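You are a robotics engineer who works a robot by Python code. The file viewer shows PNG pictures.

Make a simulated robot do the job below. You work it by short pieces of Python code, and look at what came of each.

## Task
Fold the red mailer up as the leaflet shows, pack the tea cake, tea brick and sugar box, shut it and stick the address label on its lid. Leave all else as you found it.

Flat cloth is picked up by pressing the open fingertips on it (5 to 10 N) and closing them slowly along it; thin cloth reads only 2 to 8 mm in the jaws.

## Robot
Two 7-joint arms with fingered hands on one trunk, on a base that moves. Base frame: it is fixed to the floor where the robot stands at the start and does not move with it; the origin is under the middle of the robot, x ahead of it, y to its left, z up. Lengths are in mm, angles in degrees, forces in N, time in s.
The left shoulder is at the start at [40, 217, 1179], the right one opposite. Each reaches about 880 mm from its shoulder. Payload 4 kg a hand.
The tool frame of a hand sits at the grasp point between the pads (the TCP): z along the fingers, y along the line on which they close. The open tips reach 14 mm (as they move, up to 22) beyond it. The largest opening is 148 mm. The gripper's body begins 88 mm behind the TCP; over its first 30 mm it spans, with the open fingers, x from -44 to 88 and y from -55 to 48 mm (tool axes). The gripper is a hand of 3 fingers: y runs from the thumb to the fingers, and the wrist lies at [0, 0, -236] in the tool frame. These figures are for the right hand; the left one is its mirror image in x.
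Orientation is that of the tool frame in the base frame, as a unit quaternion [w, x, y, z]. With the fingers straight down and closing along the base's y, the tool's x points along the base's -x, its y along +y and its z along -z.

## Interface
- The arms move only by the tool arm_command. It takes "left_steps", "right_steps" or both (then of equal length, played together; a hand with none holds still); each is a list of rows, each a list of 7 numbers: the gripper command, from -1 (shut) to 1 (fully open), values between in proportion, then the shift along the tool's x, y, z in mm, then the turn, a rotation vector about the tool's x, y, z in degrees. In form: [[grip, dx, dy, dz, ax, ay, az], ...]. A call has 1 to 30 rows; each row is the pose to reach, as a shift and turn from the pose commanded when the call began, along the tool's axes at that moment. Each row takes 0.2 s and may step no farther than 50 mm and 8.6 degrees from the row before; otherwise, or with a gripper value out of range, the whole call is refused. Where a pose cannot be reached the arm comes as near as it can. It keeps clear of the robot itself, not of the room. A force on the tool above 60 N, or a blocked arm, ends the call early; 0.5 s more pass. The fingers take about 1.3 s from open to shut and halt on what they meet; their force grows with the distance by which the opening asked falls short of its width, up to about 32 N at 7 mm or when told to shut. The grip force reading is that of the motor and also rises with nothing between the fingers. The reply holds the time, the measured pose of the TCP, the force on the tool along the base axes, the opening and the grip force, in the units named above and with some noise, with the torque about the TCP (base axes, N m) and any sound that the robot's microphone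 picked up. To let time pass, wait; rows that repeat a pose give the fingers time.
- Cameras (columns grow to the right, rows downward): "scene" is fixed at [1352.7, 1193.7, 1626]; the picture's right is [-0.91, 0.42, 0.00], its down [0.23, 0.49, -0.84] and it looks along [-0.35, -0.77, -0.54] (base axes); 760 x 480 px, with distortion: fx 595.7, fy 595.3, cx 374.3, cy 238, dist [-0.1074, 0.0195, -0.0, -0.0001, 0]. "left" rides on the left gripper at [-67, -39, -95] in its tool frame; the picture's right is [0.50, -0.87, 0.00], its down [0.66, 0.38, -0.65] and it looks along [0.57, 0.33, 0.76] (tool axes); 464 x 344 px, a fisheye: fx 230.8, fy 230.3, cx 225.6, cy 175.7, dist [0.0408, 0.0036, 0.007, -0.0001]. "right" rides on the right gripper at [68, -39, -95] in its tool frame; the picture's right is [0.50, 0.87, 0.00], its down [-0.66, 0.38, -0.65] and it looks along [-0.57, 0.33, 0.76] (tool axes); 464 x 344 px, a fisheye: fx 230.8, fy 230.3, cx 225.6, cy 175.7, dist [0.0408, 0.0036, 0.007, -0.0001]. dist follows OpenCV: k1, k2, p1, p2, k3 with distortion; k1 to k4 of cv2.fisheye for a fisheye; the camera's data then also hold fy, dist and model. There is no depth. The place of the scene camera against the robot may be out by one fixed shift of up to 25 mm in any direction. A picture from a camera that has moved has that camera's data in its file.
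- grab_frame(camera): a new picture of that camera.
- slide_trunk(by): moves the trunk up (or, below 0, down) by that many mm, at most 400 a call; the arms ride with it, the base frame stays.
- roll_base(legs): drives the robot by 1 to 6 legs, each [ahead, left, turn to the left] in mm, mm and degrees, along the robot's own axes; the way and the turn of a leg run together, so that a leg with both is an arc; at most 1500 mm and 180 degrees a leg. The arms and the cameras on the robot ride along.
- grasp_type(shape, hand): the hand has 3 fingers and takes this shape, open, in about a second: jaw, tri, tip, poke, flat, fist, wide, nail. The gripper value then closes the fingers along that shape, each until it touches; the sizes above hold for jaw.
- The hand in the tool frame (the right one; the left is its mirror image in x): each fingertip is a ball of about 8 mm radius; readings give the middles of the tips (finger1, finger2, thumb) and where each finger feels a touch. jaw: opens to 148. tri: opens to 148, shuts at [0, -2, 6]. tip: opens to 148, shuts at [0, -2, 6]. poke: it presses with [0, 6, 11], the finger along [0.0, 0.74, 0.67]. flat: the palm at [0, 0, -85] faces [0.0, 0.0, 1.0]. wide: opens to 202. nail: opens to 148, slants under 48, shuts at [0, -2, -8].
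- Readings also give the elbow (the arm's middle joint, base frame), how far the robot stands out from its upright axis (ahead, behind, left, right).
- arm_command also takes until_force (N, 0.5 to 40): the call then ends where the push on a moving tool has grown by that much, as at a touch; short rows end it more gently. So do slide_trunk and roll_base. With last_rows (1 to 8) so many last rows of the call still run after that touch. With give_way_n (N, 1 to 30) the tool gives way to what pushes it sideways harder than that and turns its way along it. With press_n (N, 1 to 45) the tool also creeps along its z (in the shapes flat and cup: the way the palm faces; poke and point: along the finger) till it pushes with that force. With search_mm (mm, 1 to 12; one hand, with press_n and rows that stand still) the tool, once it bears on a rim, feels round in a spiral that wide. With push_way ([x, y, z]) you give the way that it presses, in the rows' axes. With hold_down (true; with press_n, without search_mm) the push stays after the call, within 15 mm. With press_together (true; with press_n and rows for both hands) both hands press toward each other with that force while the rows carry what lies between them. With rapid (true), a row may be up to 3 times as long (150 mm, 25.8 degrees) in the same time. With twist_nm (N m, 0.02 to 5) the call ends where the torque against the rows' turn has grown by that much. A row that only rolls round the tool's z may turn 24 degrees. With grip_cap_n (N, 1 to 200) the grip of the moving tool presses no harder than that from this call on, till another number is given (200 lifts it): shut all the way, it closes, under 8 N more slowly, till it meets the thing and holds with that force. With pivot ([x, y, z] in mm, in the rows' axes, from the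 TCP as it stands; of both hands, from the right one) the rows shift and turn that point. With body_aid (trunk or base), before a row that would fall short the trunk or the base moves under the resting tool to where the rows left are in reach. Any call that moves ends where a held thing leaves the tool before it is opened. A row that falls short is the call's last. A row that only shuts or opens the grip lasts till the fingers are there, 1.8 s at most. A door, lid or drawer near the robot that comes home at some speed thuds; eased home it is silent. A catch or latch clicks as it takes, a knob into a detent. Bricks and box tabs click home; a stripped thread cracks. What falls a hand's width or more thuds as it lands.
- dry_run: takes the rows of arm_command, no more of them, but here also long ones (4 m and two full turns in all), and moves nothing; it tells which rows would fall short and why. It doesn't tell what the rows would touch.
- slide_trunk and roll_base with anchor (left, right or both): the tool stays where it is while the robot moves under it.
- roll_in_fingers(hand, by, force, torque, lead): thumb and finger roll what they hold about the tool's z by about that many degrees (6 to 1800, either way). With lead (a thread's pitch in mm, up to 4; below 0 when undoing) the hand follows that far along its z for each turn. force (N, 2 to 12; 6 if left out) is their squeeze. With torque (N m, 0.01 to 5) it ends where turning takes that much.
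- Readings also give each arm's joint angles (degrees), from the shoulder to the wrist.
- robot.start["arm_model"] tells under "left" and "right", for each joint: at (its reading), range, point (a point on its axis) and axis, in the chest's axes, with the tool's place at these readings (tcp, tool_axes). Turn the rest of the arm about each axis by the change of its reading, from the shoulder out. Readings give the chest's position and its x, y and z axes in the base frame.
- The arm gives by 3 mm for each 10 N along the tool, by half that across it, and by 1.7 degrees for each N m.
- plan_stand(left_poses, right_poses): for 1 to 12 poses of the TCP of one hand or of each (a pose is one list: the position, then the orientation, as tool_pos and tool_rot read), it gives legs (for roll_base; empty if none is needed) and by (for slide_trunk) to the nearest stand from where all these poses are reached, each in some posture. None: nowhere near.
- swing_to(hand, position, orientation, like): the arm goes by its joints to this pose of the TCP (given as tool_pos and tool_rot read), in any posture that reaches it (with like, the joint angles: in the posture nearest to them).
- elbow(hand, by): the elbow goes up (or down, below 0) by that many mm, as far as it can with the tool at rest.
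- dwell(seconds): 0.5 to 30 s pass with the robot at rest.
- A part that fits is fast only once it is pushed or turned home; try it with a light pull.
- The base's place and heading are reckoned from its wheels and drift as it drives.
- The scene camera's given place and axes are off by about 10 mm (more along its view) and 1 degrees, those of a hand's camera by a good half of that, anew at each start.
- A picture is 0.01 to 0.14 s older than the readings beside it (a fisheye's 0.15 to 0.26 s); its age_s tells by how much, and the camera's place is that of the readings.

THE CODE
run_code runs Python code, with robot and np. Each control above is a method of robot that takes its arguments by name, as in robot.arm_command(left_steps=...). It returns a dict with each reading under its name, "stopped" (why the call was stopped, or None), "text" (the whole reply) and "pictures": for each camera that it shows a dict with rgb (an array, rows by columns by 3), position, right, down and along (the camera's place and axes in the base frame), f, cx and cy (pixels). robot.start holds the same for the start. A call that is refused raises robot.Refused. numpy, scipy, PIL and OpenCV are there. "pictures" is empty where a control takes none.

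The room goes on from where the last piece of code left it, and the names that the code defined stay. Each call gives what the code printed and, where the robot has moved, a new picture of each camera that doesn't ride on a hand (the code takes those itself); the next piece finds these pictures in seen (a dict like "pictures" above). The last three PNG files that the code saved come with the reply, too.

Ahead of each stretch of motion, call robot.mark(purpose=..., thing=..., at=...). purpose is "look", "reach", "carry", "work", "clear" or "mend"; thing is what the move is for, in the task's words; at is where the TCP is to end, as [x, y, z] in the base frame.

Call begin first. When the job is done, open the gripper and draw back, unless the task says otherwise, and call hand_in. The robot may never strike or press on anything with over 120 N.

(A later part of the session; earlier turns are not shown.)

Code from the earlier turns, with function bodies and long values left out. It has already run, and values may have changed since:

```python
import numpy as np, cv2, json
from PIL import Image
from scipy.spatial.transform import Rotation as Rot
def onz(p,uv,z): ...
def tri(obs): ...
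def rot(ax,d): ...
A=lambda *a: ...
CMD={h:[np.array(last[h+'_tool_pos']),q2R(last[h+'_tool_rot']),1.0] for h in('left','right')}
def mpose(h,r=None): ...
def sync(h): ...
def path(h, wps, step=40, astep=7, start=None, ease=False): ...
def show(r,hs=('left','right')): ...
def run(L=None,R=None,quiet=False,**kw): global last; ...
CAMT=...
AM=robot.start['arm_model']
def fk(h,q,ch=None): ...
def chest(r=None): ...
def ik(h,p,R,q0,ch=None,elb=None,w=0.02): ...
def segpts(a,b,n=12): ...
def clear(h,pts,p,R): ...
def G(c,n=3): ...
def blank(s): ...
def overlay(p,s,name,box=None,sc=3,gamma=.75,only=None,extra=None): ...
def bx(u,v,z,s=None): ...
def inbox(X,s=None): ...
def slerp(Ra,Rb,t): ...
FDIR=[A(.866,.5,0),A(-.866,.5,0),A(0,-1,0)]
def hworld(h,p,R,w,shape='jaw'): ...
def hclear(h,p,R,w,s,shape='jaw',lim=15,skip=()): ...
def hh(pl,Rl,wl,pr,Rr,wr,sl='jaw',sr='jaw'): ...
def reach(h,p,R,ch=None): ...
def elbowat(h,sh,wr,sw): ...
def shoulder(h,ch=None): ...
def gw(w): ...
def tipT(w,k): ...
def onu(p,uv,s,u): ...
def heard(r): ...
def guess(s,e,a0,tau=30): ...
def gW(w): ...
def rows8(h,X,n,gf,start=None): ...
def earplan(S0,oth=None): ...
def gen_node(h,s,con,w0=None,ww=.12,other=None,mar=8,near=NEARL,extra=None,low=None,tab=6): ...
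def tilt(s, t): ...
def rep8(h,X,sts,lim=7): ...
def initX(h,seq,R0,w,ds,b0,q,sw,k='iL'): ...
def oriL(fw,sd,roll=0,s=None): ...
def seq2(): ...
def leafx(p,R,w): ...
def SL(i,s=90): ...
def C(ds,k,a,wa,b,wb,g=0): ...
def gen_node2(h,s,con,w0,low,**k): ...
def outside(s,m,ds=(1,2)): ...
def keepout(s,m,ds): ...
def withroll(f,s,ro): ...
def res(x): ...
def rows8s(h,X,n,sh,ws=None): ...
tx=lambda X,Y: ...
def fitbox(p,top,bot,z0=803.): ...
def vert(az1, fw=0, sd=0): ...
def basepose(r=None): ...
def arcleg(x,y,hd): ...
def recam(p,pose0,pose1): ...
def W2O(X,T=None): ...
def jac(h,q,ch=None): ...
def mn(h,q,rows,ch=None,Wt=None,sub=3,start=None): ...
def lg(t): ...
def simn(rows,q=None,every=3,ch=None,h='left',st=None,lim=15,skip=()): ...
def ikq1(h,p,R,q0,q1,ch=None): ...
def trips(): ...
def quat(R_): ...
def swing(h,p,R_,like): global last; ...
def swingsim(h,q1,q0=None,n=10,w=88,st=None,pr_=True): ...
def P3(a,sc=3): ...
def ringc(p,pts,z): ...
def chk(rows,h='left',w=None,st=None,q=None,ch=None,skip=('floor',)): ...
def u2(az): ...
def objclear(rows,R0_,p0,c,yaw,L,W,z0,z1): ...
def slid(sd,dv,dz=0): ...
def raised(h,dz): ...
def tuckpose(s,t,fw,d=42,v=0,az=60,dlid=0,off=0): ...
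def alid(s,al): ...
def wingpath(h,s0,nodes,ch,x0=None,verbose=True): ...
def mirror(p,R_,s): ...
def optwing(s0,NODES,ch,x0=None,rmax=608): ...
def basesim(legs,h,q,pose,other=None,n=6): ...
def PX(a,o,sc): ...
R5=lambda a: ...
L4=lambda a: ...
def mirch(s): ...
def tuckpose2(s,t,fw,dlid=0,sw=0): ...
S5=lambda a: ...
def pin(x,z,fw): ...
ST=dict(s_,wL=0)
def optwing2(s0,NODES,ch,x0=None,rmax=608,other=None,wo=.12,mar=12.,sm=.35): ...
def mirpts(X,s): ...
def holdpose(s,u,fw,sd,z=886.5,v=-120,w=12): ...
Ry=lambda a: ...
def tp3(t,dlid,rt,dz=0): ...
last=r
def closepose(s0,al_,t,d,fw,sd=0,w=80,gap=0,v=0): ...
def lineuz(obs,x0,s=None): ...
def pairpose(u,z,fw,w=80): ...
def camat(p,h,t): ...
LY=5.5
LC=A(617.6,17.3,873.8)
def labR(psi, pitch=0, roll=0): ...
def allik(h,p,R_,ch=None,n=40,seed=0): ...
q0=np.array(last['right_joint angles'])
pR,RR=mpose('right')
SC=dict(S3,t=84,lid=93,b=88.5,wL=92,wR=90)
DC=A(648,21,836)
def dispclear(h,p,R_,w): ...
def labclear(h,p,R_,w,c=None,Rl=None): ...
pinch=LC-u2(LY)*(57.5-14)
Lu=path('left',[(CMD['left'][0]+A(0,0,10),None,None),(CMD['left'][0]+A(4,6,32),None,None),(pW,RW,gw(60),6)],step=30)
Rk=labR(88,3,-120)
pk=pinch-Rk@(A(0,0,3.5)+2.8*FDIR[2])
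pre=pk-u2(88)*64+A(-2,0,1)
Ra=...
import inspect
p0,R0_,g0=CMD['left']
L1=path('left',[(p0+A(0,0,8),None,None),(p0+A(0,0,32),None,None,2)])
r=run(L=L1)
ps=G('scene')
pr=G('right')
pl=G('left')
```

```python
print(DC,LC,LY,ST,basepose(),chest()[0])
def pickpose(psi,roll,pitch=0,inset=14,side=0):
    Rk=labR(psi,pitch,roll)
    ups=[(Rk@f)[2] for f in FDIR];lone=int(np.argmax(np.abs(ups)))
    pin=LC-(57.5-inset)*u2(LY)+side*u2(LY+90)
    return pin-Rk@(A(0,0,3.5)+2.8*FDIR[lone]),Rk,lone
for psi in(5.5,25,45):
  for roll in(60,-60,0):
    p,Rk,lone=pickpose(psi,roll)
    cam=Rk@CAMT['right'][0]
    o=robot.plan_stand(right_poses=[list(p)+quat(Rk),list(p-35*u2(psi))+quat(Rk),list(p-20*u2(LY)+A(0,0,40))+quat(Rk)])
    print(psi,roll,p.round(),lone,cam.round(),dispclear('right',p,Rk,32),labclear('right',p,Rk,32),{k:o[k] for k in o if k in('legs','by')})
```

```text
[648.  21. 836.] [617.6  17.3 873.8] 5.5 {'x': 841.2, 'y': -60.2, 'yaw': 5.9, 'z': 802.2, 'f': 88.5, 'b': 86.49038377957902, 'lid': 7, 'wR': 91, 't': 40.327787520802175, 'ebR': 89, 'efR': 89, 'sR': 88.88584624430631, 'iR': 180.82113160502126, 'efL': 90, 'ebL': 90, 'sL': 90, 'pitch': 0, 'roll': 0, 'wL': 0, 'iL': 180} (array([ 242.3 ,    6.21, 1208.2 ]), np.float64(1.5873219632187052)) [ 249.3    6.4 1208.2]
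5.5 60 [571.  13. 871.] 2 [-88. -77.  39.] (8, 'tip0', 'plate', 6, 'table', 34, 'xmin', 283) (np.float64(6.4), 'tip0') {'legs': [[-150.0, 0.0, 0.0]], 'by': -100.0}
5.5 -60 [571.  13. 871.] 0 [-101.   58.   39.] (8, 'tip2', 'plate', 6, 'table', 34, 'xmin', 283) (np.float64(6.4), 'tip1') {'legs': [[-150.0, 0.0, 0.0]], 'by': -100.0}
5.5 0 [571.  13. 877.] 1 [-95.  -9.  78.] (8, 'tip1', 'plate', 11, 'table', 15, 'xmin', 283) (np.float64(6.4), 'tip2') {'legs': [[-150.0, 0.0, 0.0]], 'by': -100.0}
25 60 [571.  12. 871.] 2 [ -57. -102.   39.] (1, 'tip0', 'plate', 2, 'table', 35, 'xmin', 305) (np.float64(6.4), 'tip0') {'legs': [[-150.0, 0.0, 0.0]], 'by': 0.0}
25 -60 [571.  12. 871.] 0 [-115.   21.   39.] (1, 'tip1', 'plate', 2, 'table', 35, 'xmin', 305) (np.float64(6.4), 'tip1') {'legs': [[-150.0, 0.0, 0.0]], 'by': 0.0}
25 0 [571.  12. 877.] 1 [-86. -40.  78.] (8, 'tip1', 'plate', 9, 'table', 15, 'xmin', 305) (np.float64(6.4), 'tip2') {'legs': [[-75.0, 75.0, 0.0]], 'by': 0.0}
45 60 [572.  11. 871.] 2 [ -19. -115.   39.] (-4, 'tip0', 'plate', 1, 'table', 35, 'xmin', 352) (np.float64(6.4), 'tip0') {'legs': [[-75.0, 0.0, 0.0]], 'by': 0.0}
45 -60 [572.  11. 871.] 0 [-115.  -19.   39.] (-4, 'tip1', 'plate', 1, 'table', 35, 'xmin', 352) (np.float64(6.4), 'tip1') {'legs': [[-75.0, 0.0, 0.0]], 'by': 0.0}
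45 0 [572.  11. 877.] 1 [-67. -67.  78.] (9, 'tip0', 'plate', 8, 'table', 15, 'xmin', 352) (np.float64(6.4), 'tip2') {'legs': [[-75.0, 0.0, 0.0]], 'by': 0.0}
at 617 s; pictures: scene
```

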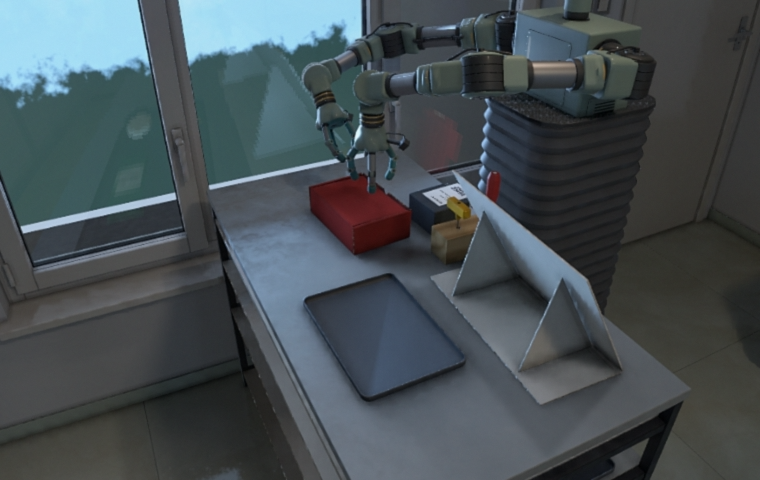

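```python
def chat(x,y,hd,z): return (A(x,y,z)+rot('z',hd)@A(7,0,0),rot('z',hd))
def trunkclear(h,pts,p,R_,ch):
    X=np.vstack([segpts(pts[3],pts[5]),segpts(pts[5],p-R_[:,2]*100)])
    Y=(X-ch[0])@ch[1];Y[:,0]+=7
    d=np.linalg.norm(np.maximum(np.abs(Y[:,:2])-A(130,130),0),axis=1)-65-52
    return int(d.min())
q0=np.array(last['right_joint angles']);print(AM['right']['range'])
def simR(b,roll,psi=5.5,verbose=False):
    ch=chat(*b);p0,R0_,pts=fk('right',q0,ch)
    pk,Rk,lone=pickpose(psi,roll)
    pre=pk-34*u2(psi)
    mid=pre+A(25,-110,25)
    rows=path('right',[(mid,slerp(R0_,Rk,.7),gw(32)),(pre,Rk,None),(pk,None,None)],start=(p0,R0_,gw(15)))
    o=mn('right',q0,rows,ch,sub=2);rg=np.array(AM['right']['range'])
    ymin=min(x[1][3][1] for x in o);jl=min(np.minimum(x[0]-rg[:,0],rg[:,1]-x[0]).min() for x in o)
    tc=min(trunkclear('right',x[1],r[0],r[1],ch) for x,r in zip(o,rows))
    print(b,roll,'rows',len(rows),'elbow ymin',int(ymin),'jl',int(jl),'trunk',tc,o[-1][0].round().astype(int).tolist(),o[-1][1][3].round(),'turn',int(np.degrees(np.linalg.norm(Rot.from_matrix(R0_.T@Rk).as_rotvec()))))
    if verbose:
        for x,r in zip(o,rows): print(r[0].round(),x[0].round().astype(int).tolist(),x[1][3].round(),trunkclear('right',x[1],r[0],r[1],ch))
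    return rows,o
for b in[(60,7,1.6,1208),(60,60,1.6,1208),(30,60,1.6,1208),(60,60,1.6,1130),(60,40,15,1208),(60,40,-12,1208),(60,120,1.6,1208)]:
    for roll in(60,-60,0,-120):
        simR(b,roll)
```

```text
[[-66.0, 170.0], [-23.0, 147.0], [-147.0, 147.0], [2.0, 144.0], [-164.0, 164.0], [-164.0, 164.0], [-172.0, 172.0]]
(60, 7, 1.6, 1208) 60 rows 23 elbow ymin -475 jl -64 trunk -5 [81, -22, -166, 103, -229, 154, 104] [ 432.  -59. 1129.] turn 144
(60, 7, 1.6, 1208) -60 rows 21 elbow ymin -509 jl 13 trunk -117 [-7, -10, -27, 103, -69, -26, 129] [  88. -136.  851.] turn 132
(60, 7, 1.6, 1208) 0 rows 27 elbow ymin -486 jl -4 trunk -117 [-13, -27, -9, 104, 11, -4, 83] [ 59. -39. 888.] turn 173
(60, 7, 1.6, 1208) -120 rows 17 elbow ymin -517 jl -82 trunk -117 [-12, -20, -16, 104, -246, 11, 218] [ 65. -77. 870.] turn 100
(60, 60, 1.6, 1208) 60 rows 23 elbow ymin -429 jl -101 trunk -6 [79, -7, -161, 108, -262, 171, 77] [ 455.  -90. 1111.] turn 144
(60, 60, 1.6, 1208) -60 rows 21 elbow ymin -465 jl 10 trunk -117 [-12, -13, -14, 108, -43, -12, 93] [ 64. -70. 856.] turn 132
(60, 60, 1.6, 1208) 0 rows 27 elbow ymin -442 jl 0 trunk -117 [-13, -22, -5, 109, 26, -10, 76] [ 57. -16. 874.] turn 173
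(60, 60, 1.6, 1208) -120 rows 17 elbow ymin -475 jl -57 trunk -117 [-12, -14, -13, 109, -222, 12, 199] [ 63. -64. 857.] turn 100
(30, 60, 1.6, 1208) 60 rows 23 elbow ymin -424 jl -107 trunk 23 [78, -1, -154, 104, -249, 149, 90] [ 429. -127. 1107.] turn 144
(30, 60, 1.6, 1208) -60 rows 21 elbow ymin -457 jl 11 trunk -117 [-7, -12, -14, 104, -44, -14, 98] [ 66. -76. 852.] turn 132
(30, 60, 1.6, 1208) 0 rows 27 elbow ymin -432 jl 1 trunk -117 [-8, -22, -4, 105, 22, -11, 81] [ 57. -18. 870.] turn 173
(30, 60, 1.6, 1208) -120 rows 17 elbow ymin -468 jl -56 trunk -117 [-7, -14, -12, 105, -220, 13, 198] [ 63. -64. 855.] turn 100
(60, 60, 1.6, 1130) 60 rows 23 elbow ymin -431 jl -77 trunk -6 [94, -19, -167, 121, -241, 169, 98] [ 448.  -20. 1127.] turn 144
(60, 60, 1.6, 1130) -60 rows 21 elbow ymin -478 jl 13 trunk -74 [3, 9, -40, 121, -37, -56, 126] [ 153. -195.  769.] turn 132
(60, 60, 1.6, 1130) 0 rows 27 elbow ymin -460 jl -4 trunk -117 [-12, -27, -7, 122, 13, -27, 93] [ 66.  13. 808.] turn 173
(60, 60, 1.6, 1130) -120 rows 17 elbow ymin -483 jl -85 trunk -74 [4, 10, -41, 122, -246, 57, 215] [ 157. -196.  770.] turn 100
(60, 40, 15, 1208) 60 rows 23 elbow ymin -390 jl -93 trunk -26 [80, -20, -180, 113, -244, 188, 96] [ 446.   47. 1121.] turn 140
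(60, 40, 15, 1208) -60 rows 23 elbow ymin -466 jl 0 trunk -117 [-16, -22, 2, 113, -10, -6, 52] [ 59. -43. 875.] turn 142
(60, 40, 15, 1208) 0 rows 27 elbow ymin -345 jl -44 trunk -26 [80, -31, -190, 114, -193, 145, 88] [ 407.   95. 1126.] turn 178
(60, 40, 15, 1208) -120 rows 18 elbow ymin -473 jl -59 trunk -117 [-16, -19, -1, 114, -223, 9, 199] [ 62. -61. 869.] turn 111
(60, 40, -12, 1208) 60 rows 23 elbow ymin -494 jl -80 trunk 1 [77, -16, -155, 98, -239, 138, 97] [ 406. -140. 1108.] turn 149
(60, 40, -12, 1208) -60 rows 20 elbow ymin -499 jl 22 trunk -77 [12, 6, -59, 98, -53, -51, 150] [ 145. -213.  855.] turn 122
(60, 40, -12, 1208) 0 rows 26 elbow ymin -485 jl 2 trunk -117 [-9, -20, -21, 99, -11, -8, 113] [ 59. -42. 870.] turn 165
(60, 40, -12, 1208) -120 rows 14 elbow ymin -506 jl -65 trunk -117 [-7, -16, -26, 99, -229, 12, 205] [ 64. -70. 860.] turn 89
(60, 120, 1.6, 1208) 60 rows 23 elbow ymin -381 jl -113 trunk -8 [62, 26, -130, 112, -269, 131, 74] [ 404. -225. 1035.] turn 144
(60, 120, 1.6, 1208) -60 rows 21 elbow ymin -414 jl 16 trunk -94 [-12, -7, -9, 112, -16, -13, 74] [ 61. -51. 848.] turn 132
(60, 120, 1.6, 1208) 0 rows 27 elbow ymin -393 jl 2 trunk -117 [-13, -20, 4, 113, 49, -20, 62] [ 59.  27. 867.] turn 173
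(60, 120, 1.6, 1208) -120 rows 17 elbow ymin -426 jl 20 trunk -8 [38, 35, -95, 113, -25, -99, 133] [ 308. -275.  960.] turn 100
at 617 s; pictures: none, as the robot has not moved
```

```python
rg=np.array(AM['right']['range'])
def postures(p,R_,ch):
    out=[]
    sh=shoulder('right',ch) if 'ch' in inspect.signature(shoulder).parameters else ch[0]+ch[1]@np.array(AM['right']['point'][1])
    for q,pts in allik('right',p,R_,ch,n=60):
        tc=trunkclear('right',pts,p,R_,ch)
        if tc>10 and pts[3][1]>-470: out.append((np.abs(q-q0).max(),q,pts,tc))
    return sorted(out,key=lambda a:a[0])
for b in[(50,50,1.6,1208),(50,50,-10,1208)]:
  for psi in(5.5,18):
    for roll in(60,-60):
        ch=chat(*b);pk,Rk,_=pickpose(psi,roll);pre=pk-32*u2(psi)+A(0,0,0)
        o=postures(pre,Rk,ch);print(b,psi,roll,len(o))
        for a in o[:3]: print('   ',int(a[0]),a[1].round().astype(int).tolist(),a[2][3].round(),a[3])
```

```text
(50, 50, 1.6, 1208) 5.5 60 0
(50, 50, 1.6, 1208) 5.5 -60 0
(50, 50, 1.6, 1208) 18 60 12
    164 [33, 34, -90, 113, -37, -80, -58] [ 277. -339.  940.] 13
    168 [36, 34, -94, 113, -35, -84, -54] [ 291. -338.  949.] 14
    168 [36, 34, -95, 113, -35, -84, -54] [ 292. -338.  950.] 14
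(50, 50, 1.6, 1208) 18 -60 14
    172 [42, 33, -102, 112, 96, 91, -42] [ 315. -334.  965.] 15
    173 [34, 34, -92, 112, 97, 82, -43] [ 284. -338.  944.] 14
    174 [29, 34, -85, 112, 98, 76, -44] [ 263. -338.  931.] 12
(50, 50, -10, 1208) 5.5 60 9
    173 [41, 16, -100, 104, 97, 97, 69] [ 269. -283.  934.] 14
    175 [63, 5, -131, 104, 99, 129, 74] [ 364. -237. 1026.] 14
    180 [40, 16, -100, 104, -25, -96, -53] [ 266. -283.  932.] 14
(50, 50, -10, 1208) 5.5 -60 9
    173 [41, 16, -101, 104, 97, 98, -51] [ 272. -282.  937.] 14
    212 [58, 9, -125, 104, 2, -122, -144] [ 346. -255. 1004.] 14
    221 [68, 0, -139, 104, 24, -137, -120] [ 381. -212. 1051.] 14
(50, 50, -10, 1208) 18 60 15
    141 [27, 24, -79, 106, -45, -57, -73] [ 194. -319.  904.] 14
    141 [27, 24, -79, 106, -45, -57, -73] [ 194. -319.  904.] 14
    142 [27, 24, -79, 106, -45, -58, -72] [ 195. -320.  905.] 14
(50, 50, -10, 1208) 18 -60 15
    141 [27, 24, -78, 106, -45, -57, 167] [ 192. -319.  903.] 13
    178 [47, 23, -105, 106, 102, 81, -37] [ 276. -330.  966.] 36
    179 [39, 25, -95, 106, 102, 72, -39] [ 245. -332.  940.] 30
at 617 s; pictures: none, as the robot has not moved
```

```python
def simswing(h,qa,qb,ch,w=32,n=12,pr_=False):
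    worst={}
    pa=fk(h,qa,ch)[0];pb=fk(h,qb,ch)[0]
    for t in np.linspace(0,1,n+1):
        q=qa+(qb-qa)*t;p,R_,pts=fk(h,q,ch);c=clear(h,pts,p,R_)
        X,rad,tag=hworld(h,p,R_,w);Y=np.abs((X-DC)@rot('z',5.5))-A(55,59,36);dd=(np.linalg.norm(np.maximum(Y,0),axis=1)-rad).min()
        tb=(np.linalg.norm(np.maximum(np.stack([528-X[:,0],X[:,2]-800],1),0),axis=1)-rad).min()
        e=(pb-pa)/np.linalg.norm(pb-pa);off=np.linalg.norm(np.cross(p-pa,e))
        d=dict(win=c['ymin']+562,disp=int(dd),tab=int(tb),lab=int(labclear(h,p,R_,w)[0]),trunk=trunkclear(h,pts,p,R_,ch),off=-int(off),z=int(p[2]))
        if pr_: print(round(t,2),p.round(),R_[:,2].round(2),pts[3].round(),d)
        for k,v in d.items(): worst[k]=min(worst.get(k,1e9),v)
    return worst
for b in[(25,60,1.6,1208),(30,60,-8,1208),(40,40,-15,1208)]:
  for psi in(5.5,12):
    ch=chat(*b);pk,Rk,_=pickpose(psi,60);pre=pk-32*u2(psi)
    for ez in(900,950):
        q,err,pts=ik('right',pre,Rk,A(30,24,-82,103,-40,-70,-65),ch,elb=A(b[0]+(170 if ez==900 else 240),-330,ez))
        print(b,psi,q.round().astype(int).tolist(),round(err,1),pts[3].round(),simswing('right',q0,q,ch))
```

```text
(25, 60, 1.6, 1208) 5.5 [22, 24, -73, 108, -38, -81, -68] 0.1 [ 215. -277.  893.] {'win': 85, 'disp': -10, 'tab': 3, 'lab': -8, 'trunk': 3, 'off': -84, 'z': 846}
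(25, 60, 1.6, 1208) 5.5 [34, 26, -90, 108, -26, -97, -54] 0.1 [ 271. -284.  928.] {'win': 85, 'disp': -10, 'tab': 6, 'lab': -9, 'trunk': 21, 'off': -99, 'z': 851}
(25, 60, 1.6, 1208) 12 [21, 28, -70, 109, -42, -70, -70] 0.0 [ 207. -302.  900.] {'win': 85, 'disp': -9, 'tab': 0, 'lab': -9, 'trunk': 14, 'off': -72, 'z': 842}
(25, 60, 1.6, 1208) 12 [35, 31, -90, 109, -32, -87, -55] 0.0 [ 267. -311.  939.] {'win': 85, 'disp': -9, 'tab': 1, 'lab': -9, 'trunk': 28, 'off': -87, 'z': 846}
(30, 60, -8, 1208) 5.5 [30, 19, -83, 103, -35, -81, -65] 0.1 [ 211. -274.  904.] {'win': 40, 'disp': -9, 'tab': -1, 'lab': -8, 'trunk': 12, 'off': -84, 'z': 841}
(30, 60, -8, 1208) 5.5 [42, 18, -99, 103, -23, -96, -51] 0.1 [ 263. -280.  942.] {'win': 40, 'disp': -9, 'tab': 3, 'lab': -9, 'trunk': 33, 'off': -96, 'z': 849}
(30, 60, -8, 1208) 12 [30, 23, -82, 104, -39, -69, -68] 0.0 [ 203. -299.  910.] {'win': 40, 'disp': -8, 'tab': -4, 'lab': -7, 'trunk': 21, 'off': -75, 'z': 839}
(30, 60, -8, 1208) 12 [43, 23, -100, 104, -29, -85, -53] 0.0 [ 259. -306.  952.] {'win': 40, 'disp': -9, 'tab': 0, 'lab': -8, 'trunk': 40, 'off': -87, 'z': 844}
(40, 40, -15, 1208) 5.5 [34, 11, -91, 98, -33, -81, -64] 0.1 [ 213. -274.  909.] {'win': -4, 'disp': -8, 'tab': -10, 'lab': -5, 'trunk': 10, 'off': -96, 'z': 834}
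(40, 40, -15, 1208) 5.5 [46, 10, -106, 98, -21, -96, -49] 0.1 [ 263. -278.  948.] {'win': -4, 'disp': -8, 'tab': -3, 'lab': -6, 'trunk': 22, 'off': -106, 'z': 842}
(40, 40, -15, 1208) 12 [35, 15, -90, 100, -38, -70, -66] 0.0 [ 207. -300.  914.] {'win': -4, 'disp': -8, 'tab': -10, 'lab': -3, 'trunk': 19, 'off': -88, 'z': 832}
(40, 40, -15, 1208) 12 [47, 14, -106, 100, -27, -86, -51] 0.0 [ 260. -304.  957.] {'win': -4, 'disp': -8, 'tab': -4, 'lab': -4, 'trunk': 34, 'off': -97, 'z': 839}
at 617 s; pictures: none, as the robot has not moved
```

```python
b=(25,55,1.6,1208);ch=chat(*b);psi=8;pk,Rk,_=pickpose(psi,60);pre=pk-32*u2(psi)
def rowsim(h,q,rows,ch,w=32,pr_=True):
    o=mn(h,q,rows,ch,sub=2);worst={}
    for (qq,pts),(p,R_,g) in zip(o,rows):
        c=clear(h,pts,p,R_);X,rad,tag=hworld(h,p,R_,w);Y=np.abs((X-DC)@rot('z',5.5))-A(55,59,36);dd=(np.linalg.norm(np.maximum(Y,0),axis=1)-rad).min()
        tb=(np.linalg.norm(np.maximum(np.stack([528-X[:,0],X[:,2]-800],1),0),axis=1)-rad).min()
        d=dict(win=c['ymin']+562,disp=int(dd),tab=int(tb),lab=int(labclear(h,p,R_,w)[0]),trunk=trunkclear(h,pts,p,R_,ch),sd=c['sd'])
        if pr_: print(p.round(),qq.round().astype(int).tolist(),pts[3].round(),d)
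        for k,v in d.items(): worst[k]=min(worst.get(k,1e9),v)
    return worst,o[-1][0]
for off in[A(0,-70,50),A(0,-30,70),A(0,0,70),A(-5,-110,10),A(0,-60,80)]:
    pm=pre+off
    q,err,pts=ik('right',pm,Rk,A(34,26,-90,108,-26,-97,-54),ch,elb=A(270,-330,930+off[2]))
    print(off,q.round().astype(int).tolist(),round(err,1),pts[3].round(),simswing('right',q0,q,ch))
    rows=path('right',[(pre,Rk,gw(32))],start=(pm,Rk,gw(32)));print('    ',rowsim('right',q,rows,ch,pr_=False))
pm=pre+A(0,-30,70);q,err,pts=ik('right',pm,Rk,A(34,26,-90,108,-26,-97,-54),ch,elb=A(270,-330,1000));simswing('right',q0,q,ch,pr_=True)
```

```text
[  0. -70.  50.] [40, 40, -91, 121, -23, -95, -54] 0.0 [ 272. -366.  979.] {'win': 80, 'disp': -9, 'tab': 39, 'lab': -8, 'trunk': 31, 'off': -102, 'z': 874}
     ({'win': 150, 'disp': 39, 'tab': 40, 'lab': 10, 'trunk': 25, 'sd': 162}, array([ 36.6 ,  27.05, -92.49, 107.97, -26.27, -96.07, -52.33]))
[  0. -30.  70.] [42, 34, -91, 122, -17, -101, -57] 0.0 [ 294. -332.  971.] {'win': 80, 'disp': -9, 'tab': 53, 'lab': -9, 'trunk': 29, 'off': -102, 'z': 885}
     ({'win': 179, 'disp': 39, 'tab': 40, 'lab': 12, 'trunk': 26, 'sd': 162}, array([ 38.22,  26.96, -94.7 , 107.96, -24.65, -98.07, -50.39]))
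[ 0.  0. 70.] [42, 29, -91, 120, -16, -103, -59] 0.1 [ 302. -303.  961.] {'win': 80, 'disp': -9, 'tab': 53, 'lab': -10, 'trunk': 29, 'off': -101, 'z': 886}
     ({'win': 193, 'disp': 39, 'tab': 40, 'lab': 12, 'trunk': 26, 'sd': 162}, array([ 38.56,  26.93, -95.17, 107.96, -24.3 , -98.5 , -49.98]))
[  -5. -110.   10.] [36, 44, -92, 116, -32, -89, -48] 0.1 [ 246. -390.  980.] {'win': 80, 'disp': -8, 'tab': 5, 'lab': -8, 'trunk': 38, 'off': -104, 'z': 847}
     ({'win': 132, 'disp': 39, 'tab': 40, 'lab': 12, 'trunk': 23, 'sd': 162}, array([ 35.05,  27.09, -90.39, 107.97, -27.77, -94.15, -54.15]))
[  0. -60.  80.] [44, 39, -92, 126, -17, -99, -56] 0.0 [ 288. -361.  990.] {'win': 80, 'disp': -7, 'tab': 58, 'lab': -6, 'trunk': 30, 'off': -107, 'z': 888}
     ({'win': 153, 'disp': 39, 'tab': 40, 'lab': 12, 'trunk': 26, 'sd': 162}, array([ 38.57,  26.93, -95.18, 107.96, -24.29, -98.51, -49.97]))
0.0 [ 586. -194.  920.] [-0.06  0.64 -0.77] [ 335. -412. 1158.] {'win': 80, 'disp': 137, 'tab': 91, 'lab': 154, 'trunk': 266, 'off': 0, 'z': 919}
0.08 [ 603. -152.  900.] [ 0.05  0.68 -0.73] [ 338. -406. 1143.] {'win': 86, 'disp': 91, 'tab': 73, 'lab': 109, 'trunk': 262, 'off': -36, 'z': 900}
0.17 [ 615. -109.  889.] [ 0.16  0.72 -0.67] [ 339. -400. 1128.] {'win': 93, 'disp': 49, 'tab': 65, 'lab': 65, 'trunk': 257, 'off': -64, 'z': 889}
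0.25 [624. -67. 886.] [ 0.27  0.77 -0.58] [ 339. -393. 1112.] {'win': 99, 'disp': 13, 'tab': 60, 'lab': 30, 'trunk': 251, 'off': -84, 'z': 885}
0.33 [628. -31. 889.] [ 0.38  0.79 -0.48] [ 339. -387. 1096.] {'win': 106, 'disp': -8, 'tab': 53, 'lab': 0, 'trunk': 240, 'off': -96, 'z': 888}
0.42 [629.  -2. 896.] [ 0.48  0.8  -0.37] [ 337. -380. 1081.] {'win': 112, 'disp': -9, 'tab': 56, 'lab': -7, 'trunk': 224, 'off': -102, 'z': 896}
0.5 [627.  18. 906.] [ 0.58  0.77 -0.26] [ 334. -374. 1064.] {'win': 119, 'disp': -9, 'tab': 57, 'lab': -8, 'trunk': 204, 'off': -102, 'z': 905}
0.58 [622.  29. 916.] [ 0.68  0.71 -0.16] [ 330. -367. 1048.] {'win': 126, 'disp': -6, 'tab': 61, 'lab': -9, 'trunk': 179, 'off': -97, 'z': 915}
0.67 [613.  31. 924.] [ 0.77  0.63 -0.09] [ 325. -360. 1033.] {'win': 132, 'disp': 0, 'tab': 68, 'lab': -6, 'trunk': 151, 'off': -87, 'z': 924}
0.75 [601.  26. 930.] [ 0.85  0.52 -0.04] [ 319. -353. 1017.] {'win': 139, 'disp': 12, 'tab': 75, 'lab': 1, 'trunk': 121, 'off': -73, 'z': 930}
0.83 [584.  14. 935.] [ 0.92  0.4  -0.01] [ 312. -346. 1001.] {'win': 146, 'disp': 27, 'tab': 83, 'lab': 10, 'trunk': 90, 'off': -53, 'z': 934}
0.92 [564.  -3. 938.] [0.96 0.27 0.  ] [ 303. -339.  986.] {'win': 153, 'disp': 46, 'tab': 92, 'lab': 30, 'trunk': 59, 'off': -29, 'z': 937}
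1.0 [539. -22. 941.] [ 0.99  0.14 -0.  ] [ 294. -332.  971.] {'win': 160, 'disp': 68, 'tab': 107, 'lab': 50, 'trunk': 29, 'off': 0, 'z': 941}
at 617 s; pictures: none, as the robot has not moved
```

```python
b=(25,55,1.6,1208);ch=chat(*b);psi=8;pk,Rk,_=pickpose(psi,60);pre=pk-32*u2(psi)
qe,err,pts=ik('right',pre,Rk,A(34,26,-90,108,-26,-97,-54),ch,elb=A(275,-290,935))
p0=fk('right',q0,ch)[0];N=20
def mkrows(qa,qb,ch,N=20,lift=25,bow=0):
    pa=fk('right',qa,ch)[0];pb=fk('right',qb,ch)[0];rows=[]
    for t in np.linspace(0,1,N+1)[1:]:
        s=t
        p,R_,_=fk('right',qa+(qb-qa)*s,ch)
        pp=pa+(pb-pa)*s+A(-bow,0,lift)*np.sin(np.pi*s)
        rows.append((pp,R_,gw(15+17*s)))
    return rows
rows=mkrows(q0,qe,ch,bow=12)
print(max(np.degrees(np.linalg.norm(Rot.from_matrix(a[1].T@c[1]).as_rotvec())) for a,c in zip(rows,rows[1:])))
print(rowsim('right',q0,rows,ch))
```

```text
10.901216501680077
[ 582. -184.  921.] [77, 52, -89, 75, -77, 78, 65] [ 321. -425. 1154.] {'win': 67, 'disp': 128, 'tab': 93, 'lab': 144, 'trunk': 272, 'sd': 349}
[ 578. -174.  923.] [74, 55, -86, 81, -77, 71, 60] [ 308. -436. 1148.] {'win': 57, 'disp': 120, 'tab': 96, 'lab': 135, 'trunk': 276, 'sd': 341}
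[ 574. -164.  924.] [72, 57, -84, 87, -76, 63, 56] [ 294. -445. 1142.] {'win': 47, 'disp': 113, 'tab': 99, 'lab': 126, 'trunk': 279, 'sd': 334}
[ 570. -154.  925.] [68, 59, -81, 92, -76, 56, 51] [ 282. -453. 1134.] {'win': 40, 'disp': 107, 'tab': 102, 'lab': 118, 'trunk': 277, 'sd': 327}
[ 566. -144.  925.] [65, 60, -79, 96, -76, 48, 46] [ 270. -459. 1126.] {'win': 33, 'disp': 102, 'tab': 102, 'lab': 109, 'trunk': 272, 'sd': 320}
[ 562. -133.  925.] [61, 62, -77, 100, -76, 40, 41] [ 259. -464. 1117.] {'win': 29, 'disp': 97, 'tab': 99, 'lab': 101, 'trunk': 264, 'sd': 313}
[ 559. -123.  925.] [57, 62, -75, 104, -76, 32, 37] [ 249. -466. 1108.] {'win': 26, 'disp': 92, 'tab': 95, 'lab': 93, 'trunk': 253, 'sd': 306}
[ 556. -113.  924.] [53, 63, -75, 107, -78, 23, 35] [ 241. -468. 1099.] {'win': 25, 'disp': 84, 'tab': 91, 'lab': 83, 'trunk': 240, 'sd': 298}
[ 553. -103.  923.] [51, 63, -76, 110, -84, 13, 37] [ 237. -468. 1093.] {'win': 25, 'disp': 76, 'tab': 84, 'lab': 73, 'trunk': 224, 'sd': 290}
[551. -93. 920.] [44, 61, -72, 112, -116, 8, 62] [ 229. -464. 1072.] {'win': 29, 'disp': 67, 'tab': 77, 'lab': 63, 'trunk': 205, 'sd': 281}
[548. -83. 918.] [29, 56, -54, 114, -136, 13, 65] [ 203. -449. 1023.] {'win': 44, 'disp': 60, 'tab': 70, 'lab': 53, 'trunk': 181, 'sd': 272}
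[547. -73. 914.] [19, 51, -43, 115, -149, 16, 64] [ 181. -427.  981.] {'win': 66, 'disp': 53, 'tab': 64, 'lab': 44, 'trunk': 156, 'sd': 261}
[545. -63. 910.] [12, 44, -37, 117, -161, 19, 61] [ 160. -400.  945.] {'win': 93, 'disp': 47, 'tab': 59, 'lab': 34, 'trunk': 129, 'sd': 250}
[544. -53. 906.] [7, 37, -32, 117, -172, 21, 57] [ 140. -368.  914.] {'win': 125, 'disp': 43, 'tab': 54, 'lab': 26, 'trunk': 100, 'sd': 238}
[542. -42. 901.] [3, 30, -29, 117, -182, 22, 52] [ 120. -332.  888.] {'win': 161, 'disp': 40, 'tab': 49, 'lab': 18, 'trunk': 69, 'sd': 226}
[542. -32. 895.] [0, 23, -27, 116, -191, 23, 47] [ 102. -292.  868.] {'win': 200, 'disp': 38, 'tab': 46, 'lab': 11, 'trunk': 36, 'sd': 214}
[541. -22. 890.] [-3, 16, -25, 115, -200, 23, 42] [  84. -250.  854.] {'win': 243, 'disp': 38, 'tab': 43, 'lab': 6, 'trunk': 0, 'sd': 201}
[540. -12. 884.] [-6, 9, -23, 113, -209, 21, 37] [  68. -204.  845.] {'win': 288, 'disp': 38, 'tab': 41, 'lab': 6, 'trunk': -36, 'sd': 188}
[540.  -2. 877.] [-8, 1, -20, 111, -218, 19, 33] [  52. -155.  843.] {'win': 337, 'disp': 38, 'tab': 40, 'lab': 9, 'trunk': -77, 'sd': 175}
[539.   8. 871.] [-10, -8, -17, 108, -228, 15, 29] [  38. -101.  849.] {'win': 343, 'disp': 39, 'tab': 40, 'lab': 12, 'trunk': -115, 'sd': 162}
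({'win': 25, 'disp': 38, 'tab': 40, 'lab': 6, 'trunk': -115, 'sd': 162}, array([ -10.08,   -8.18,  -16.67,  107.96, -227.85,   14.57,   28.93]))
at 617 s; pictures: none, as the robot has not moved
```

```python
b=(25,60,1.6,1208);ch=chat(*b);psi=7;pk,Rk,_=pickpose(psi,60);pre=pk-34*u2(psi)
res=[]
for dx,dy,dz in[(-10,-160,55),(-20,-140,70),(-10,-180,50),(-25,-120,90)]:
  for ps_,pt in[(7,0),(15,8)]:
    for ex,ez in[(200,980),(260,1030)]:
        pm=pre+A(dx,dy,dz);Rm=labR(ps_,pt,60)
        q,err,pts=ik('right',pm,Rm,A(40,45,-90,118,-26,-90,-54),ch,elb=A(ex,-420,ez))
        w1=simswing('right',q0,q,ch,n=10)
        rows=path('right',[(pre,Rk,gw(32))],start=(pm,Rm,gw(32)));w2,qe=rowsim('right',q,rows,ch,pr_=False)
        print((dx,dy,dz),ps_,q.round().astype(int).tolist(),pts[3].round(),{k:w1[k] for k in('win','disp','tab','lab','trunk')},'|',{k:w2[k] for k in('lab','trunk')},qe.round().astype(int).tolist())
print(Rot.from_matrix(labR(0,10,60)).as_matrix()[:,2])
```

```text
(-10, -160, 55) 7 [26, 54, -74, 125, -34, -77, -57] [ 192. -431.  997.] {'win': 62, 'disp': 4, 'tab': 28, 'lab': 15, 'trunk': 59} | {'lab': 14, 'trunk': 10} [26, 26, -78, 108, -36, -84, -64]
(-10, -160, 55) 7 [46, 54, -101, 125, -27, -93, -42] [ 248. -431. 1041.] {'win': 62, 'disp': 12, 'tab': 32, 'lab': 27, 'trunk': 59} | {'lab': 14, 'trunk': 24} [40, 27, -98, 108, -22, -102, -47]
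(-10, -160, 55) 15 [21, 59, -63, 128, -26, -59, -72] [ 171. -452. 1016.] {'win': 41, 'disp': 23, 'tab': 45, 'lab': 30, 'trunk': 86} | {'lab': 14, 'trunk': -1} [18, 24, -68, 108, -42, -74, -72]
(-10, -160, 55) 15 [47, 61, -96, 128, -26, -73, -53] [ 228. -458. 1069.] {'win': 35, 'disp': 27, 'tab': 45, 'lab': 39, 'trunk': 86} | {'lab': 14, 'trunk': 22} [35, 27, -91, 108, -27, -97, -53]
(-20, -140, 70) 7 [26, 52, -75, 129, -31, -82, -61] [ 199. -422.  990.] {'win': 71, 'disp': -2, 'tab': 38, 'lab': 10, 'trunk': 38} | {'lab': 14, 'trunk': 11} [26, 27, -79, 108, -35, -85, -63]
(-20, -140, 70) 7 [46, 52, -100, 129, -24, -97, -46] [ 253. -422. 1033.] {'win': 70, 'disp': 5, 'tab': 42, 'lab': 19, 'trunk': 38} | {'lab': 14, 'trunk': 19} [40, 27, -98, 108, -22, -102, -47]
(-20, -140, 70) 15 [22, 57, -64, 133, -21, -65, -75] [ 178. -445. 1009.] {'win': 48, 'disp': 16, 'tab': 53, 'lab': 15, 'trunk': 65} | {'lab': 14, 'trunk': 0} [19, 25, -69, 108, -41, -76, -71]
(-20, -140, 70) 15 [46, 59, -95, 133, -21, -78, -57] [ 233. -451. 1061.] {'win': 42, 'disp': 19, 'tab': 56, 'lab': 34, 'trunk': 65} | {'lab': 14, 'trunk': 22} [35, 27, -91, 108, -27, -96, -53]
(-10, -180, 50) 7 [25, 57, -74, 124, -37, -75, -54] [ 183. -442. 1007.] {'win': 51, 'disp': 11, 'tab': 22, 'lab': 29, 'trunk': 72} | {'lab': 14, 'trunk': 10} [25, 26, -77, 108, -36, -84, -64]
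(-10, -180, 50) 7 [47, 57, -104, 124, -29, -92, -39] [ 242. -441. 1052.] {'win': 51, 'disp': 25, 'tab': 27, 'lab': 43, 'trunk': 72} | {'lab': 14, 'trunk': 25} [41, 27, -99, 108, -21, -103, -46]
(-10, -180, 50) 15 [19, 61, -61, 127, -30, -55, -69] [ 160. -461. 1025.] {'win': 31, 'disp': 32, 'tab': 40, 'lab': 37, 'trunk': 101} | {'lab': 14, 'trunk': -2} [17, 24, -66, 108, -42, -73, -73]
(-10, -180, 50) 15 [48, 64, -99, 127, -30, -70, -49] [ 219. -467. 1081.] {'win': 26, 'disp': 39, 'tab': 39, 'lab': 53, 'trunk': 101} | {'lab': 14, 'trunk': 22} [36, 27, -92, 108, -26, -97, -52]
(-25, -120, 90) 7 [27, 49, -75, 133, -26, -86, -66] [ 208. -410.  981.] {'win': 83, 'disp': 0, 'tab': 49, 'lab': -6, 'trunk': 23} | {'lab': 14, 'trunk': 11} [27, 27, -79, 108, -35, -86, -63]
(-25, -120, 90) 7 [45, 50, -97, 133, -20, -100, -51] [ 260. -412. 1024.] {'win': 81, 'disp': -4, 'tab': 56, 'lab': 3, 'trunk': 23} | {'lab': 14, 'trunk': 15} [40, 27, -97, 108, -22, -102, -48]
(-25, -120, 90) 15 [24, 54, -64, 137, -15, -70, -79] [ 189. -434. 1000.] {'win': 59, 'disp': 21, 'tab': 62, 'lab': 12, 'trunk': 48} | {'lab': 14, 'trunk': 0} [19, 25, -69, 108, -41, -76, -71]
(-25, -120, 90) 15 [45, 57, -91, 137, -16, -82, -62] [ 241. -441. 1051.] {'win': 51, 'disp': 14, 'tab': 68, 'lab': 19, 'trunk': 48} | {'lab': 14, 'trunk': 20} [34, 27, -90, 108, -28, -95, -54]
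[ 0.98  0.   -0.17]
at 617 s; pictures: none, as the robot has not moved
```

```python
psi=7;pk,Rk,lone=pickpose(psi,60)
def tiltL(az,t,k=1):
    # left hand tilted by t toward azimuth az, tip1 trailing (lowest)
    return rot('z',az)@vert(180,t)
def placepose(th,zl=879.5,uc=3.5,vc=-19,pk=pk,Rk=Rk,LC_=LC,LY_=LY):
    far=bx(uc+57.5,vc,zl);Rl=rot('z',ST['yaw'])@rot('y',th);c=far-Rl@A(57.5,0,0)
    M=Rl@rot('z',LY_).T
    return c+M@(pk-LC_),M@Rk,c,Rl
SC.update(lid=-1)
for th in(8,10,12,14,17):
    p,R_,c,Rl=placepose(th)
    print(th,p.round(),[hclear('right',p,R_,w,SC,lim=20,skip=('floor',)) for w in(5,22)],dispclear('right',p,R_,22)[:2])
pP,RPl,_,_=placepose(13)
for az,t in[(-30,28),(-45,28),(-60,28),(-45,22)]:
    RW=tiltL(az,t);w=60;tip=bx(50,-19,890);pn=tip-RW@tipT(w,1)
    print(az,t,pn.round(),[(pn+RW@tipT(w,k)).round().tolist() for k in range(3)],'cam',(pn+RW@CAMT['left'][0]).round(),hh(pn,RW,w,pP,RPl,22),[reach('left',pn,RW,chat(235,y,1.6,1208)) for y in(10,40,60)])
```

```text
8 [801. -84. 891.] [{'f': (-10, 'f0.0')}, {'f': (-11, 'f0.0')}] (20, 'f1.0')
10 [801. -84. 895.] [{'f': (-5, 'f0.0')}, {'f': (-9, 'f0.0')}] (23, 'f1.0')
12 [802. -83. 898.] [{'f': (0, 'f0.0')}, {'f': (-4, 'f0.0')}] (26, 'f1.0')
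14 [802. -83. 902.] [{'f': (5, 'f0.0')}, {'f': (1, 'f0.0')}] (30, 'f1.0')
17 [804. -83. 907.] [{'f': (13, 'f0.0')}, {'f': (9, 'f0.0')}] (37, 'f1.0')
-30 28 [919. -89. 913.] [[920.0, -128.0, 917.0], [893.0, -74.0, 890.0], [953.0, -71.0, 917.0]] cam [885.   8. 979.] (35, 'f1.0', 'tip2') [617, 630, 639]
-45 28 [915. -96. 913.] [[905.0, -133.0, 917.0], [893.0, -74.0, 890.0], [952.0, -86.0, 917.0]] cam [907.   8. 979.] (45, 'f1.0', 'tip2') [621, 634, 643]
-60 28 [ 908. -100.  913.] [[890.0, -134.0, 917.0], [893.0, -74.0, 890.0], [947.0, -101.0, 917.0]] cam [927.   1. 979.] (56, 'f1.0', 'tip2') [632, 643, 652]
-45 22 [916. -97. 910.] [[907.0, -135.0, 911.0], [893.0, -74.0, 890.0], [954.0, -88.0, 911.0]] cam [913.   1. 984.] (46, 'f1.0', 'tip2') [643, 656, 665]
at 617 s; pictures: none, as the robot has not moved
```

```python
RW=tiltL(-35,32);wL=60;pn=bx(50,-19,890)-RW@tipT(wL,1);pW=pn+A(0,5,90)
Lu=path('left',[(CMD['left'][0]+A(15,0,30),slerp(CMD['left'][1],RW,.15),None),(pW,RW,gw(wL))])
chk(Lu,'left',st=SC)
b=(25,65,1.6,1208);ch=chat(*b);pre=pk-34*u2(psi);pm=pre+A(-10,-175,55);Rm=labR(15,8,60)
qm,err,pts=ik('right',pm,Rm,A(47,61,-97,127,-28,-72,-51),ch,elb=A(225,-455,1072));print(qm.round(),err,pts[3].round(),simswing('right',q0,qm,ch))
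d=A(25-242.3,65-6.2,0)
print(min(hh(pW+d,RW,wL,*fk('right',q0+(qm-q0)*t,ch)[:2],32)[0] for t in np.linspace(0,1,11)),hh(pW+d,RW,wL,pk+A(0,0,50),Rk,32))
qL=mn('left',np.array(last['left_joint angles']),Lu)[-1][0]
for s in(0,.33,.66,1):
    c_=chat(242.3+d[0]*s,6.2+d[1]*s,1.6,1208);p,R_,pts=fk('left',qL,c_);p2,R2,pts2=fk('right',q0,c_)
    print(s,clear('left',pts,p,R_),hclear('right',p2,R2,15,SC,lim=60),dispclear('left',p,R_,wL)[:2])
print(arcleg(25,65,1.6))
```

```text
9 rows {'t': (-11, 4), 'jl': (15, 0), 'reach': (40, 0), 'lid': (-7, 7)} end q [98, 0, -107, 61, -106, 59, 73] [ 642.  201. 1250.]
[ 48.  64. -97. 128. -29. -70. -50.] 0.021467975279706224 [ 217. -463. 1082.] {'win': 29, 'disp': 35, 'tab': 42, 'lab': 49, 'trunk': 101, 'off': -92, 'z': 874}
113 (72, 'f1.0', 'tip2')
0 {'sd': 186, 'T': 235, 'leaf': 131, 'disp': 223, 'ymin': -107} {'f': (58, 'tip0'), 'efR': (56, 'tip1'), 'sR': (51, 'tip0'), 'rR': (51, 'tip0'), 'iR': (57, 'tip0')} (196, 'f1.0')
0.33 {'sd': 186, 'T': 176, 'leaf': 159, 'disp': 185, 'ymin': -87} {'f': (48, 'tip1'), 'efR': (49, 'tip1'), 'sR': (47, 'tip1'), 'rR': (49, 'tip1'), 'iR': (52, 'tip1')} (149, 'f1.1')
0.66 {'sd': 167, 'T': 130, 'leaf': 137, 'disp': 165, 'ymin': -68} {} (111, 'tip1')
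1 {'sd': 106, 'T': 110, 'leaf': 131, 'disp': 164, 'ymin': -48} {} (103, 'tip1')
[-215.5835135785107, 64.81457646406008, 0.012678036781294866]
at 617 s; pictures: none, as the robot has not moved
```

```python
print(SC)
SC['lid']=180.5-SC['b']
Pn,F=blank(SC);print(inbox(Pn['lid']).round(1));print(inbox(Pn['f']).round(1))
chk(Lu,'left',st=SC)
for th in(12,14,16,18):
    p,R_,c,Rl=placepose(th)
    print(th,p.round(),[{k:v for k,v in hclear('right',p,R_,w,SC,lim=20,skip=('floor',)).items() if k in('f','lid')} for w in(5,22)])
```

```text
{'x': 841.2, 'y': -60.2, 'yaw': 5.9, 'z': 802.2, 'f': 88.5, 'b': 88.5, 'lid': -1, 'wR': 90, 't': 84, 'ebR': 89, 'efR': 89, 'sR': 88.88584624430631, 'iR': 180.82113160502126, 'efL': 90, 'ebL': 90, 'sL': 90, 'pitch': 0, 'roll': 0, 'wL': 92, 'iL': 180}
[[  83.  -109.   877.2]
 [ -70.  -109.   875.8]
 [ -70.   109.   875.8]
 [  83.   109.   877.2]]
[[ -81.  -120.5  802.2]
 [ -82.9 -120.5  875.7]
 [ -82.9  -11.5  875.7]
 [ -82.7   -8.   867.7]
 [ -82.6   -0.   864.7]
 [ -82.7    8.   867.7]
 [ -82.9   11.5  875.7]
 [ -82.9  120.5  875.7]
 [ -81.   120.5  802.2]]
9 rows {'jl': (15, 0), 'reach': (40, 0)} end q [98, 0, -107, 61, -106, 59, 73] [ 642.  201. 1250.]
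12 [802. -83. 898.] [{'f': (0, 'f0.0'), 'lid': (0, 'f0.1')}, {'f': (-4, 'f0.0'), 'lid': (-3, 'f0.1')}]
14 [802. -83. 902.] [{'f': (5, 'f0.0'), 'lid': (4, 'f0.1')}, {'f': (1, 'f0.0'), 'lid': (2, 'f0.1')}]
16 [803. -83. 906.] [{'f': (10, 'f0.0'), 'lid': (8, 'f0.1')}, {'f': (7, 'f0.0'), 'lid': (6, 'f0.1')}]
18 [804. -83. 909.] [{'f': (15, 'f0.0'), 'lid': (12, 'f0.1')}, {'f': (12, 'f0.0'), 'lid': (10, 'f0.1')}]
at 617 s; pictures: none, as the robot has not moved
```

```python
robot.mark(purpose='clear',thing='lid of the red mailer',at=pW.tolist())
r=run(L=Lu)
plA=G('left');prA=G('right');psA=G('scene')
Image.fromarray(plA['rgb']).resize((464*2,344*2),Image.BICUBIC).save('l.png')
if not r['stopped']:
    robot.mark(purpose='reach',thing='address label',at=(mpose('right')[0]+d).tolist())
    r=robot.roll_base(legs=[arcleg(25,65,1.6)]);last=r;heard(r);sync('left');sync('right');show(r);print(basepose())
    plB=G('left');prB=G('right');psB=G('scene')
    Image.fromarray(plB['rgb']).resize((464*2,344*2),Image.BICUBIC).save('l2.png')
    Image.fromarray(prB['rgb']).resize((464*2,344*2),Image.BICUBIC).save('r.png')
```

```text
t 619.9 stopped: None
  left [ 914.3  -82.7 1001.5] err [-2.29  2.86 -3.89] aerr 0.5 F [-0.2, 0.2, -0.3] w 59.6 gf 0.0 elb [641.4, 208.7, 1251.4] q [98, 0, -107, 63, -107, 59, 75]
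  extra {"left joints allow a turn about the tool's z of": [240.0, -100.0], 'stops so far': 2}
t 622.6 stopped: None
  left [ 699.8  -26.6 1001.2] err [0. 0. 0.] aerr 0.0 F [0.4, 0.4, 0.1] w 59.9 gf 0.1 elb [426.8, 265.2, 1253.4] q [98, 0, -107, 63, -107, 59, 76]
  right [ 589.3 -185.6  913.5] err [0. 0. 0.] aerr 0.0 F [0.4, 0.2, 1.3] w 14.2 gf 0.0 elb [332.9, -399.0, 1156.2] q [79, 50, -91, 68, -77, 85, 69]
  extra {'stops so far': 2}
(array([  28.1 ,   67.06, 1208.2 ]), np.float64(1.1517203957963498))
at 623 s; pictures: scene, l.png, l2.png, r.png
```

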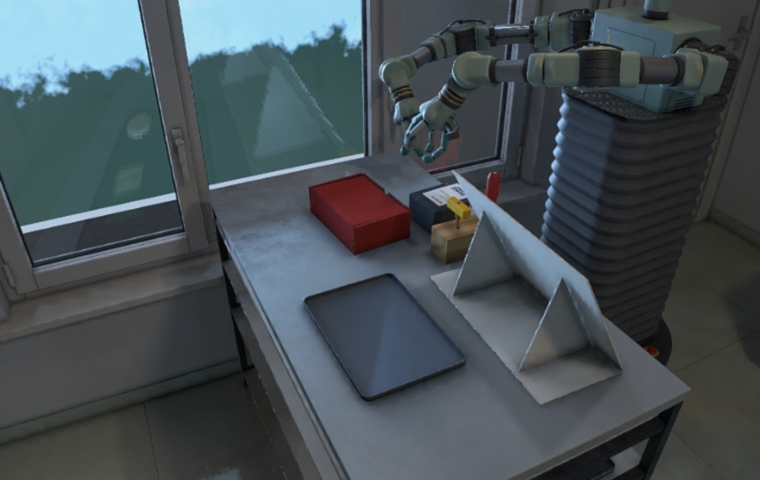

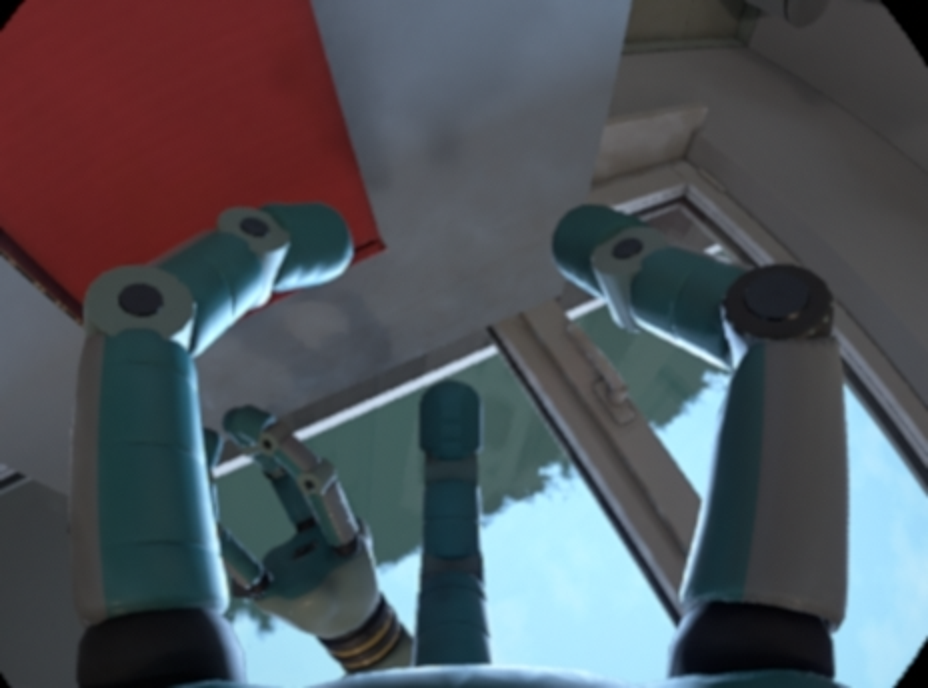

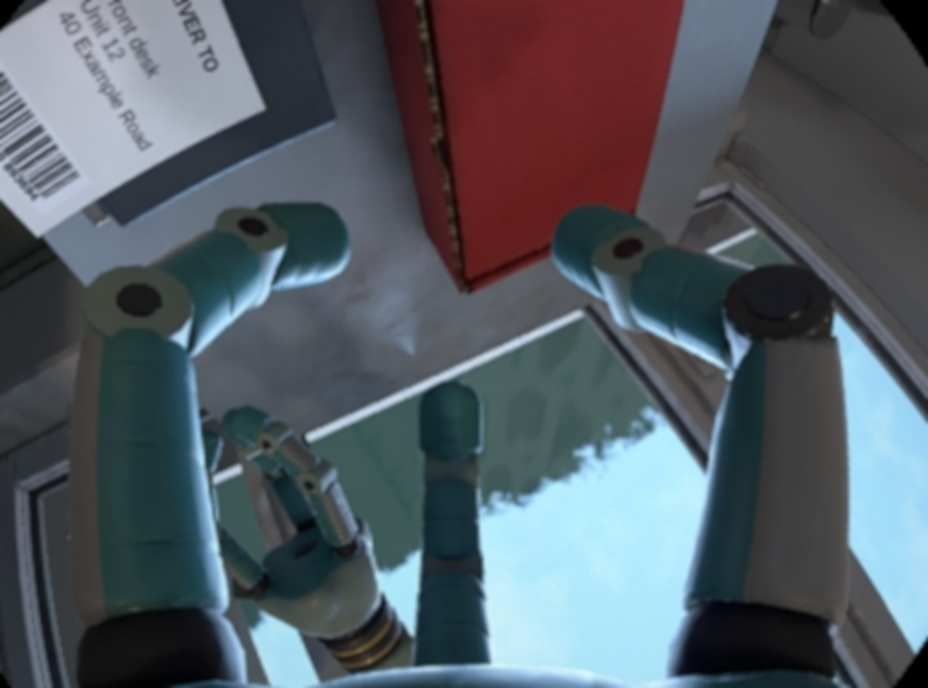

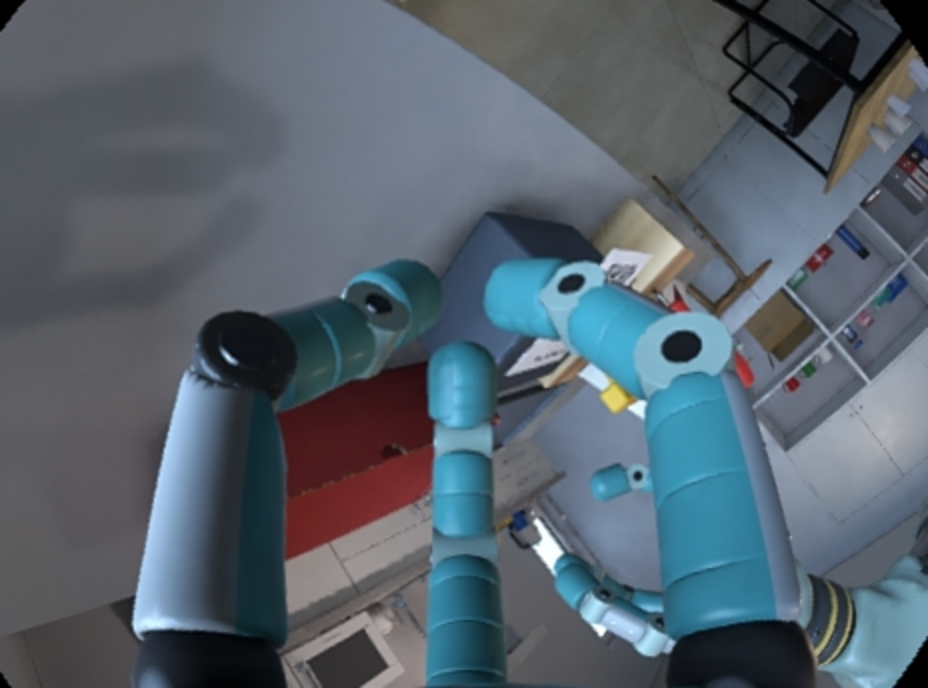

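```python
FRl=P3((267,108),2);NRl=P3((39,236),2)
FRr=P3((504,376),2);NRr=P3((612,249),2);NLr=P3((651,252),2)
print(onz(plB,[FRl,NRl],873.8),onz(prB,[FRr,NRr,NLr],873.8))
print(tri([(plB,FRl),(prB,FRr)]));print(tri([(plB,NRl),(prB,NRr)]))
def labcorners(c=None,Rl=None):
    c=LC if c is None else c;Rl=rot('z',LY) if Rl is None else Rl
    return np.array([c+Rl@A(a,b,0) for a,b in[(57.5,-39),(57.5,39),(-57.5,39),(-57.5,-39)]])
print(labcorners())
overlay(plB,SC,'l.png',box=(0,0,400,200),sc=3,only=['lid','f'],extra=labcorners())
overlay(prB,SC,'r.png',box=(200,90,380,230),sc=6,only=['f'],extra=labcorners())
```

```text
[[681.17 -15.95 873.8 ]
 [566.62 -26.98 873.8 ]] [[683.24 -11.78 873.8 ]
 [567.31 -25.38 873.8 ]
 [558.08  44.43 873.8 ]]
(array([681.16, -15.45, 874.95]), [array([0.1, 0. ]), array([ 0., -0.])])
(array([567.02, -26.73, 874.3 ]), [array([ 0.1, -0.1]), array([ 0.1, -0. ])])
[[678.57 -16.01 873.8 ]
 [671.1   61.63 873.8 ]
 [556.63  50.61 873.8 ]
 [564.1  -27.03 873.8 ]]
at 623 s; pictures: l.png, r.png
```

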